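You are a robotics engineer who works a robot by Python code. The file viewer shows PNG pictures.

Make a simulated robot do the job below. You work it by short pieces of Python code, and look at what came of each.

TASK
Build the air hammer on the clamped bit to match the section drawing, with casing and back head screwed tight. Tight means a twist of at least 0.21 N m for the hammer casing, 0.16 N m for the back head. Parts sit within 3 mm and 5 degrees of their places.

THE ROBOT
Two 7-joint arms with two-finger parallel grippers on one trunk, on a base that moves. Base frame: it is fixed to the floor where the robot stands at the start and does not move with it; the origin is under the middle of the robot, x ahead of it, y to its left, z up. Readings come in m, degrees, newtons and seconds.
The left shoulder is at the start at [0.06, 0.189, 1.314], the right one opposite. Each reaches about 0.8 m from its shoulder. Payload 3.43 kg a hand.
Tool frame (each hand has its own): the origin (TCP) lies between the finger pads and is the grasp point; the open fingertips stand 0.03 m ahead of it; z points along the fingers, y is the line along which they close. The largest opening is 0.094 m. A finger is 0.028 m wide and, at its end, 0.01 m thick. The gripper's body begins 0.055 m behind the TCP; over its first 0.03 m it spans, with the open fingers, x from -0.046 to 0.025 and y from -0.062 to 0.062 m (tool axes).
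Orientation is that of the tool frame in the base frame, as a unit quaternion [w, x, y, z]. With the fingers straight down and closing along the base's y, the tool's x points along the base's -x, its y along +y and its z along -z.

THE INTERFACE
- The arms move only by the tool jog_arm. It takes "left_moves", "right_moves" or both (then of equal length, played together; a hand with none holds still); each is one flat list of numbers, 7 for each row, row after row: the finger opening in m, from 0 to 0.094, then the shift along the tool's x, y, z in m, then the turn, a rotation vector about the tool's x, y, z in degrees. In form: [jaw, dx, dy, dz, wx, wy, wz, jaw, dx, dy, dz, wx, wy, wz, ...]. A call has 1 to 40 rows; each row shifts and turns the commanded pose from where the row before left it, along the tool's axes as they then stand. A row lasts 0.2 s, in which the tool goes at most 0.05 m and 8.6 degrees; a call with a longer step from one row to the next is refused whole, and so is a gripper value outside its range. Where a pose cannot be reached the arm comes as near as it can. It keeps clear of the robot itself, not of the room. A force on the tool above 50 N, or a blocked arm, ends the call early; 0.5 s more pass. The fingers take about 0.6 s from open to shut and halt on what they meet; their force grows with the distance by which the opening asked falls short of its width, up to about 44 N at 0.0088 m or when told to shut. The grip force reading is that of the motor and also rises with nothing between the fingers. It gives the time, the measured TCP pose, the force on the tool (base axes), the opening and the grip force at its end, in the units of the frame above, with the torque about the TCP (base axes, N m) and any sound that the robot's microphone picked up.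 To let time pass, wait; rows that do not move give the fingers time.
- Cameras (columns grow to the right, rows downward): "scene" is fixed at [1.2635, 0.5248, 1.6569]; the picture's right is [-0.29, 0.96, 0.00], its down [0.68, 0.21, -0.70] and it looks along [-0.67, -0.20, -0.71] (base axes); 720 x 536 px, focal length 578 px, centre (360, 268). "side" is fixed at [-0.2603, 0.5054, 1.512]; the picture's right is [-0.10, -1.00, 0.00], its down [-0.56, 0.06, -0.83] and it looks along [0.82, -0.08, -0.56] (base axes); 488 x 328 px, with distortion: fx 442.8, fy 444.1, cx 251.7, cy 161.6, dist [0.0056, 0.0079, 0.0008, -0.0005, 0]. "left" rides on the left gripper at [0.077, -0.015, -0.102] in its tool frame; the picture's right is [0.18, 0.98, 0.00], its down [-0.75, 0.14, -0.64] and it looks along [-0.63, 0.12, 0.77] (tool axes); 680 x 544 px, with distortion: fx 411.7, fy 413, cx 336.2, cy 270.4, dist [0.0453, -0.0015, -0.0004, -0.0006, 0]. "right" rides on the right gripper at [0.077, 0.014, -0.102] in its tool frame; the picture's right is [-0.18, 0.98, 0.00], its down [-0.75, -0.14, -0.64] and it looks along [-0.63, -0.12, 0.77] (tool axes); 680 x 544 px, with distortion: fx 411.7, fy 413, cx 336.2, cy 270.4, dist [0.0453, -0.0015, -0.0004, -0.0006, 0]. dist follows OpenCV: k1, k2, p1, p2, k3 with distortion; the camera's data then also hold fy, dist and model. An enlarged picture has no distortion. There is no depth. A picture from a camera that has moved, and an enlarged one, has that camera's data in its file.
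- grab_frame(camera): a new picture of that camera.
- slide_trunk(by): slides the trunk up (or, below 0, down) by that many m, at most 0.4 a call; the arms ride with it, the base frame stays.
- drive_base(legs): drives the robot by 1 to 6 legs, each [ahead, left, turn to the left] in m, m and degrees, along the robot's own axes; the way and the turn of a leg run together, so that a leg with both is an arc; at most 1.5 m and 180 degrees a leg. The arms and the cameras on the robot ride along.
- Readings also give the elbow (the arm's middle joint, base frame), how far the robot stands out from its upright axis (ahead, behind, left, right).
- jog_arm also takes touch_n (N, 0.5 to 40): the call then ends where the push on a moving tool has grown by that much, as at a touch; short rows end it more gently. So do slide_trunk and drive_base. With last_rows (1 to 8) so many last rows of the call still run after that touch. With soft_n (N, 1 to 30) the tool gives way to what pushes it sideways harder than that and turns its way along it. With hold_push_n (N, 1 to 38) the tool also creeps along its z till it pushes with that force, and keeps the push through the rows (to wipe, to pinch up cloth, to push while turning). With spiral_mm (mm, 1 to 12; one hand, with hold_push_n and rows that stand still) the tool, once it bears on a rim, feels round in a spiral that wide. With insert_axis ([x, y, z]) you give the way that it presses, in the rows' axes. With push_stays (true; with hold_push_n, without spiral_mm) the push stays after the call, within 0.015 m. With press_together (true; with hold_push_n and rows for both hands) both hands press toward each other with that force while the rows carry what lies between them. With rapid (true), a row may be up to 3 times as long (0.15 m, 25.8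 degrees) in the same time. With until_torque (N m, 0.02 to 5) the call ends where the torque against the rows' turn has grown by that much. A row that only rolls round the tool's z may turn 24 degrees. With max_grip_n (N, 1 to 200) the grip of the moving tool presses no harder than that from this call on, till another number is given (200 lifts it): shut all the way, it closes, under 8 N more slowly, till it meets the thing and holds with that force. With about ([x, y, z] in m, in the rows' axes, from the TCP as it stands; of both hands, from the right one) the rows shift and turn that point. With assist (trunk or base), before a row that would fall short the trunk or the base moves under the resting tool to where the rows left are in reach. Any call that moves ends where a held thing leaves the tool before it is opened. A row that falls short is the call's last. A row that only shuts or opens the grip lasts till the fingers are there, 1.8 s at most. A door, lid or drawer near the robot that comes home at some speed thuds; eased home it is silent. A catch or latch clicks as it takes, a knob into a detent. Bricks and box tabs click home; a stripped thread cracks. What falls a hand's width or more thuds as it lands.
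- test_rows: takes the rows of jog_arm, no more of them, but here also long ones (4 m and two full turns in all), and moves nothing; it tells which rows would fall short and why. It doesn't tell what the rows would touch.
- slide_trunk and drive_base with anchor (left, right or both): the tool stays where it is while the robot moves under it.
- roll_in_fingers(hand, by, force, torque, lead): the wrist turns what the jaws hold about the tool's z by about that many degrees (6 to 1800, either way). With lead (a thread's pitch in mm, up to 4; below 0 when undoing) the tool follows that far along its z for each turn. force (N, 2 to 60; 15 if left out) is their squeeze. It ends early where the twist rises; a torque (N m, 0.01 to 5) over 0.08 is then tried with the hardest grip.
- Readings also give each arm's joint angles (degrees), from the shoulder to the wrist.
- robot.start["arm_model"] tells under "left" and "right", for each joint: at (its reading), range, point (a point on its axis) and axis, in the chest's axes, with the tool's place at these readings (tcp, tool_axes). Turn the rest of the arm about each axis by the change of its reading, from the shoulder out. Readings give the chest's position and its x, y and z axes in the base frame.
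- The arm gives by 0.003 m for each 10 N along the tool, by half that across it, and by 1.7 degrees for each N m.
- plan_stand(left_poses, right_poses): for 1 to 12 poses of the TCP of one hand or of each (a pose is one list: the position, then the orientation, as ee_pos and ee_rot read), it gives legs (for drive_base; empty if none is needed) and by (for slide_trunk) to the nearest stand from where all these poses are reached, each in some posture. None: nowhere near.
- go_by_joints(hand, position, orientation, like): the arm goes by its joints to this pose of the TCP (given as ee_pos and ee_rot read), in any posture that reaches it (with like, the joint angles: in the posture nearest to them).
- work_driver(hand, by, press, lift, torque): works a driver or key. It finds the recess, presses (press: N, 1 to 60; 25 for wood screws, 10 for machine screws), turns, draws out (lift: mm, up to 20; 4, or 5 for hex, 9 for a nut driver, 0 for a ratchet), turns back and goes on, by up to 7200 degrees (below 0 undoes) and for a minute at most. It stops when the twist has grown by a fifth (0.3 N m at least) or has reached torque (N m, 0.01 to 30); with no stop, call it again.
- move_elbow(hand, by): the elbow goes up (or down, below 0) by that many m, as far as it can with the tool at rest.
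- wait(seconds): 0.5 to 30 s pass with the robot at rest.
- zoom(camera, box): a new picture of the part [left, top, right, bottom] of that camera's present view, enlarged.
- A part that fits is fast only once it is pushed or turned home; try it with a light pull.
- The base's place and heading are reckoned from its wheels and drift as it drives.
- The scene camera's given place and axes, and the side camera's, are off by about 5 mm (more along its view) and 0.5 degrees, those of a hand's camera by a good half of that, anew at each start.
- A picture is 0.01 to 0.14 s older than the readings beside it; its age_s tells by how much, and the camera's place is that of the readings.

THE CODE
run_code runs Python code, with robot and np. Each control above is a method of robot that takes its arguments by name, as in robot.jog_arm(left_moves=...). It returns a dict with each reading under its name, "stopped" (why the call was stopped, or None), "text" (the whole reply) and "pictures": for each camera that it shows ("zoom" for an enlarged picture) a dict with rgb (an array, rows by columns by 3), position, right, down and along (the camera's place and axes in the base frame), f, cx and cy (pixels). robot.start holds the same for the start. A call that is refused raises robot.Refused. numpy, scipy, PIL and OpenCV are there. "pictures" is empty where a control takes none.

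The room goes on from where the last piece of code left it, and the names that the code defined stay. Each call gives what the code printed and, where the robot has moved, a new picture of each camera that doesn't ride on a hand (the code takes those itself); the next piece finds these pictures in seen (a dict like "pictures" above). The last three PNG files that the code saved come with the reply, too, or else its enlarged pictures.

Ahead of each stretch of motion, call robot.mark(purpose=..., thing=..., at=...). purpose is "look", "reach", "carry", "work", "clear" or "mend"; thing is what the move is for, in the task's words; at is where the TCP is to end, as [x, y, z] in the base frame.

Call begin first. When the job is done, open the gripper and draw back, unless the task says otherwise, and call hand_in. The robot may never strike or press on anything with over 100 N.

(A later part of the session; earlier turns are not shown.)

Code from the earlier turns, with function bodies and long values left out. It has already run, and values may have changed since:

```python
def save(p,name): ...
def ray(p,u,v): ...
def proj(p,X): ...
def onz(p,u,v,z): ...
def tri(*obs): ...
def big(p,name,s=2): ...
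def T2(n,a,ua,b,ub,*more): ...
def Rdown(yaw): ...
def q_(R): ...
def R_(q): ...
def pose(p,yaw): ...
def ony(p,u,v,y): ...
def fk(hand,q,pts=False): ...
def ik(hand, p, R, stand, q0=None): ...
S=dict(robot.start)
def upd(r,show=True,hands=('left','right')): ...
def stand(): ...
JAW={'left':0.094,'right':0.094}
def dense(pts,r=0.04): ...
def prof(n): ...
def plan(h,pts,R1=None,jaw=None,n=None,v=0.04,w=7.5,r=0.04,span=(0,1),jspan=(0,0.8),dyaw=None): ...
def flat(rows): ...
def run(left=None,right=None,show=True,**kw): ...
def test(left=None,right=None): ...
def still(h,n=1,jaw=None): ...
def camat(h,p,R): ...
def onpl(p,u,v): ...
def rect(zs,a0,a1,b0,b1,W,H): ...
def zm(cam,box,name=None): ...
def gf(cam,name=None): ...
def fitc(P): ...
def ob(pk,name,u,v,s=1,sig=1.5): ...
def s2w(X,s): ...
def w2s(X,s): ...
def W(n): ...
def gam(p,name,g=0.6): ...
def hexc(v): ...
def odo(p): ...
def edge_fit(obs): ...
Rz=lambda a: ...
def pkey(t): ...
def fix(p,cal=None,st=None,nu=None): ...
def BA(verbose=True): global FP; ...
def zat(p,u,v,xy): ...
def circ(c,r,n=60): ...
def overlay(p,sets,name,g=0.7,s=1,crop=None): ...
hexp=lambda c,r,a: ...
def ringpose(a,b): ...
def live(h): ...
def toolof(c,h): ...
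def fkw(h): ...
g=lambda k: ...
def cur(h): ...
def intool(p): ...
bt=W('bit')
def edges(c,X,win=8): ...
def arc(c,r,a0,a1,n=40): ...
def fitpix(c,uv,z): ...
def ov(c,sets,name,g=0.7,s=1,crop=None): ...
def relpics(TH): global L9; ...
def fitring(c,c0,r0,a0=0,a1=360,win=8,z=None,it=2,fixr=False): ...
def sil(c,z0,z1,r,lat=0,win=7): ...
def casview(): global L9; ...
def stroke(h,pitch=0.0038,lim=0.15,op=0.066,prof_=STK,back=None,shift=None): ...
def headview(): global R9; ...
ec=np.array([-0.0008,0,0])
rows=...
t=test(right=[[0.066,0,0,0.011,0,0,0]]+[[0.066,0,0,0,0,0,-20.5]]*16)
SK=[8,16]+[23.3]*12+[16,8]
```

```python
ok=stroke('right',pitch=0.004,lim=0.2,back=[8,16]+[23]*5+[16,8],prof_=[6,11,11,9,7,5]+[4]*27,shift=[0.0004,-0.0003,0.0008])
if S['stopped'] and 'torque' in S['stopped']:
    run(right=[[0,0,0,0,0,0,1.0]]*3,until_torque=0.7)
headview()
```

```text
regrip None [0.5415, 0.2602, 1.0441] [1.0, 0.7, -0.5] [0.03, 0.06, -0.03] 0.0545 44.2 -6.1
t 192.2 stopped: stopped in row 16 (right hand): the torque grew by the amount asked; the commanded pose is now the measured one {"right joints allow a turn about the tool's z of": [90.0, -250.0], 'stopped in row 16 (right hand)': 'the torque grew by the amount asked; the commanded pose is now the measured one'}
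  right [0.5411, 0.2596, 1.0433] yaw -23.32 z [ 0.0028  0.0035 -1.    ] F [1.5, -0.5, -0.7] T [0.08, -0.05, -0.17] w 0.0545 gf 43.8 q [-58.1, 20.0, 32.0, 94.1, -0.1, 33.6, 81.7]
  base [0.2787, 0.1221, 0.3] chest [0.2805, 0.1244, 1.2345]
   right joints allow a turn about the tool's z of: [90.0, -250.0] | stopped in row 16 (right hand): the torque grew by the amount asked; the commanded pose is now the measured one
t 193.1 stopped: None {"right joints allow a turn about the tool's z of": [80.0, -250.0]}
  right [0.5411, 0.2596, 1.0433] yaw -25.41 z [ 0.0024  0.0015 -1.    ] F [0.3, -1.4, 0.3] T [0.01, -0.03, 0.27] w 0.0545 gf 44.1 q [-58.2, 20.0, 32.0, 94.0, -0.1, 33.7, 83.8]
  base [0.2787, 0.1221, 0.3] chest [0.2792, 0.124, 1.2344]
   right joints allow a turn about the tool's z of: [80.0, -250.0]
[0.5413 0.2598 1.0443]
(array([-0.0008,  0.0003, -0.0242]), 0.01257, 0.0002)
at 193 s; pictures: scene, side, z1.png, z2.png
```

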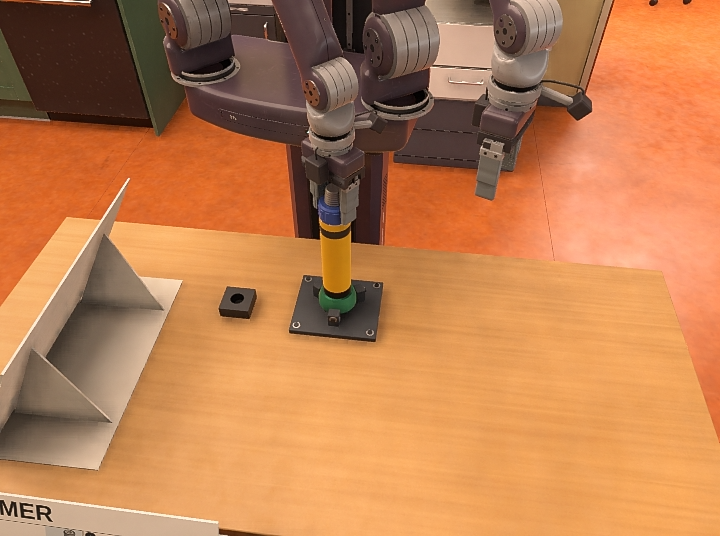

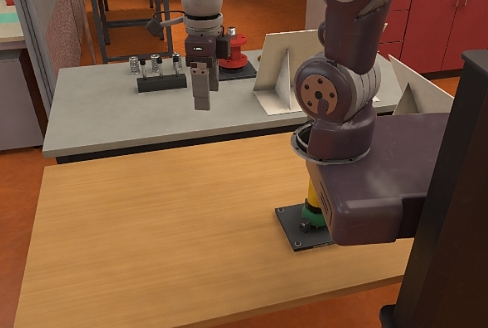

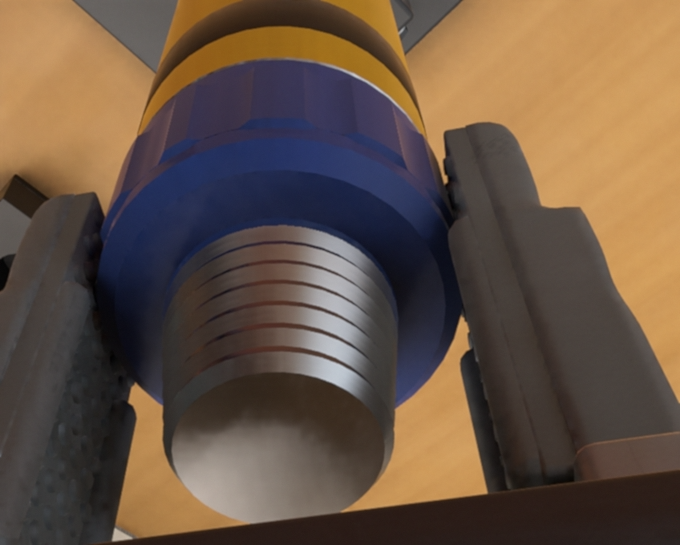

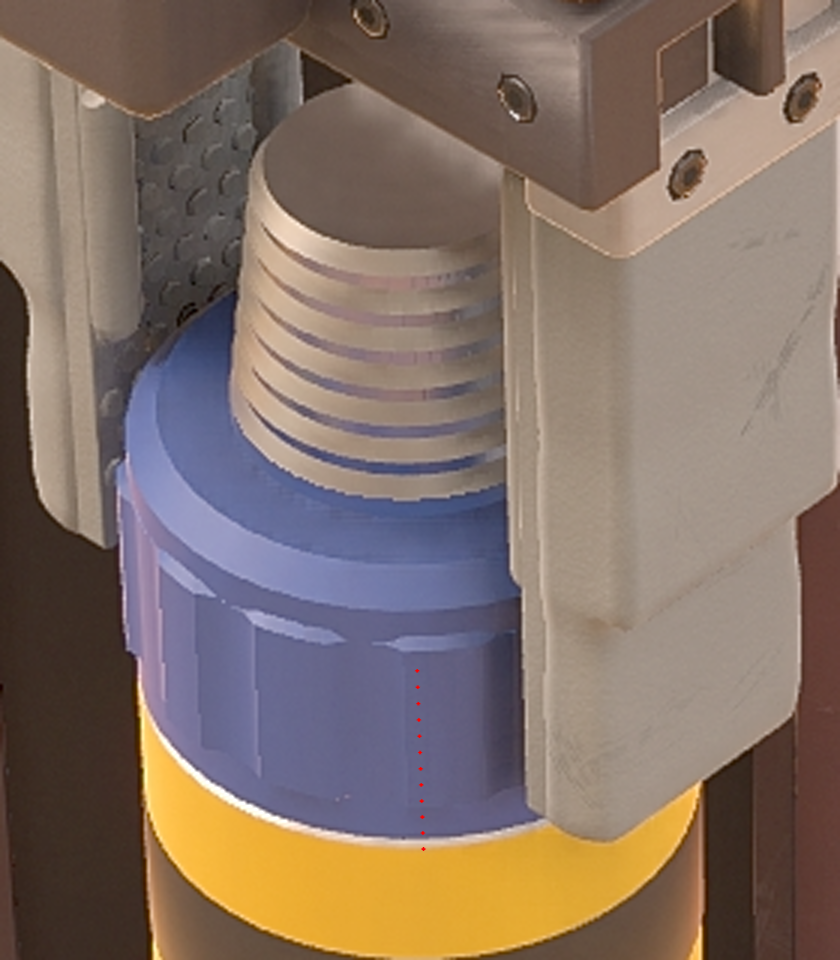

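```python
run(right=[[0,0,0,0,0,0,1.35]]*3,until_torque=0.3)
if S['right_ft_torque'][2]>0.22 or S['stopped']:
    p0=cur('right')[0];p=[0.53,0.06,1.15]
    robot.mark(purpose='clear',thing='back head',at=p)
    JAW['right']=0.078
    b=still('right',1,0.078)+plan('right',[[p0[0],p0[1],1.135],p],r=0.025,v=0.035)
    t=test(right=b)
    if 'every row' in t['text']:
        run(right=b)
        zm('scene',[240,175,440,345],'z1.png');gam(zm('scene',[275,165,395,255]),'z2.png',0.8);gam(zm('scene',[277,255,397,345]),'z3.png',0.7)
```

```text
t 194.1 stopped: None {"right joints allow a turn about the tool's z of": [80.0, -260.0]}
  right [0.541, 0.2595, 1.0432] yaw -29.3 z [ 0.0049  0.0029 -1.    ] F [0.6, -1.8, 2.2] T [0.0, -0.03, 0.29] w 0.0545 gf 43.9 q [-58.2, 20.0, 32.0, 94.0, -0.2, 33.6, 87.8]
  base [0.2787, 0.1221, 0.3] chest [0.2789, 0.1243, 1.2344]
   right joints allow a turn about the tool's z of: [80.0, -260.0]
test: every row is in reach
t 197.6 stopped: None {"right joints allow a turn about the tool's z of": [110.0, -230.0]}
  right [0.5287, 0.0626, 1.1506] yaw -29.8 z [ 0.0024  0.0014 -1.    ] F [0.1, 0.1, 0.3] T [0.0, 0.04, 0.01] w 0.0784 gf 0.1 q [-33.8, -13.5, 24.8, 129.2, 0.0, 39.2, 63.7]
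  base [0.2787, 0.1221, 0.3] chest [0.2793, 0.1238, 1.2386]
   right joints allow a turn about the tool's z of: [110.0, -230.0]
at 198 s; pictures: scene, side, z1.png, z2.png, z3.png
```

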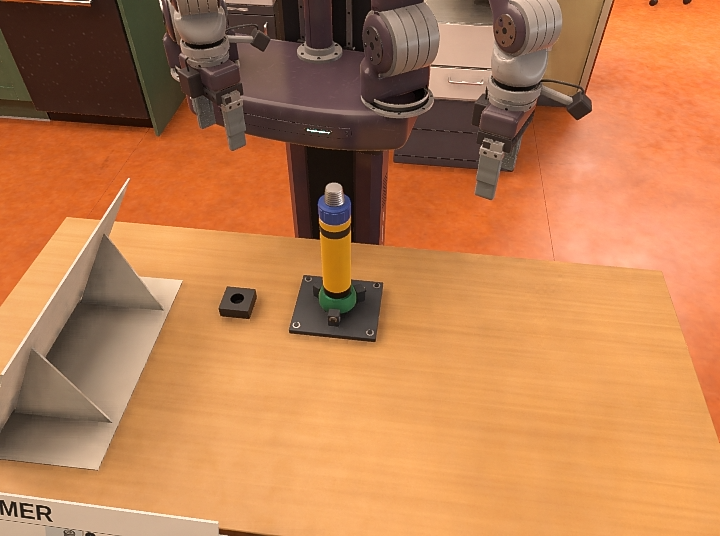

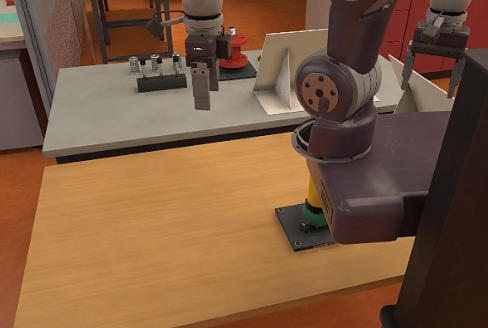

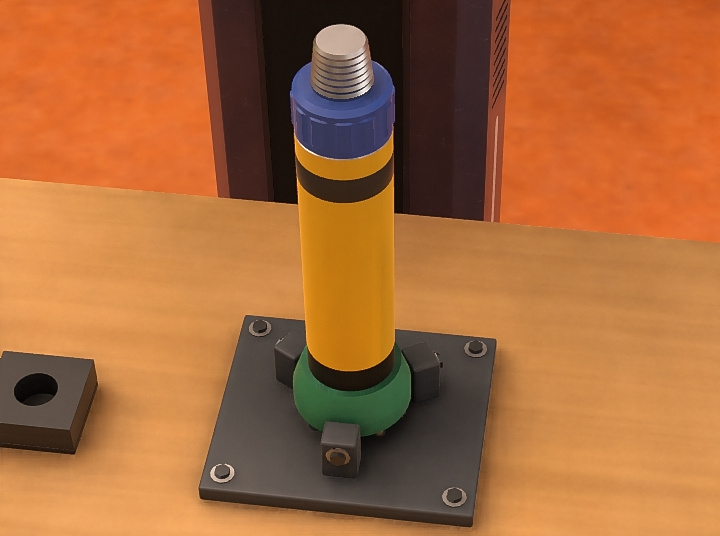

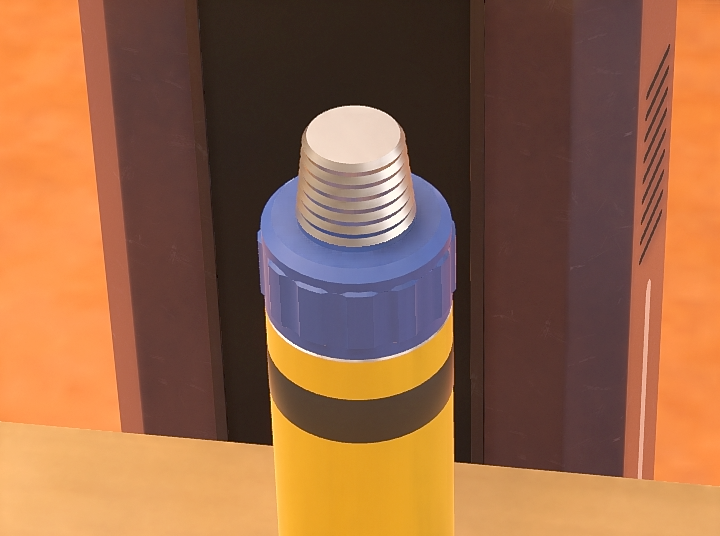

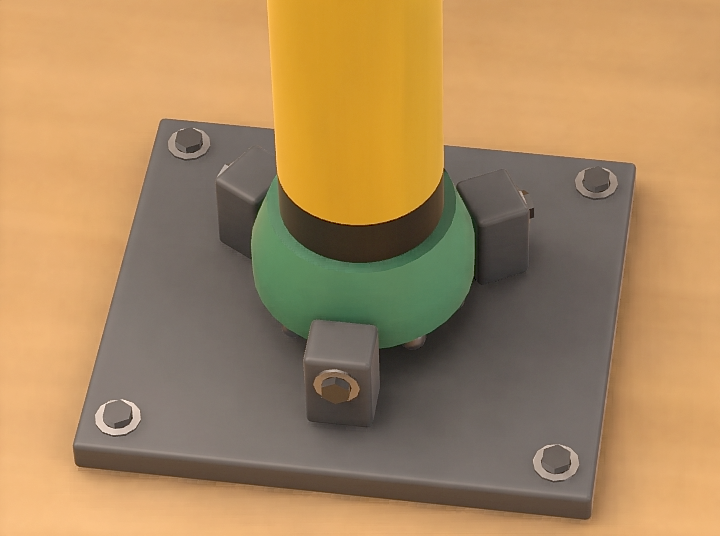

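Request:
hand_in()

```text
Handed in.
```

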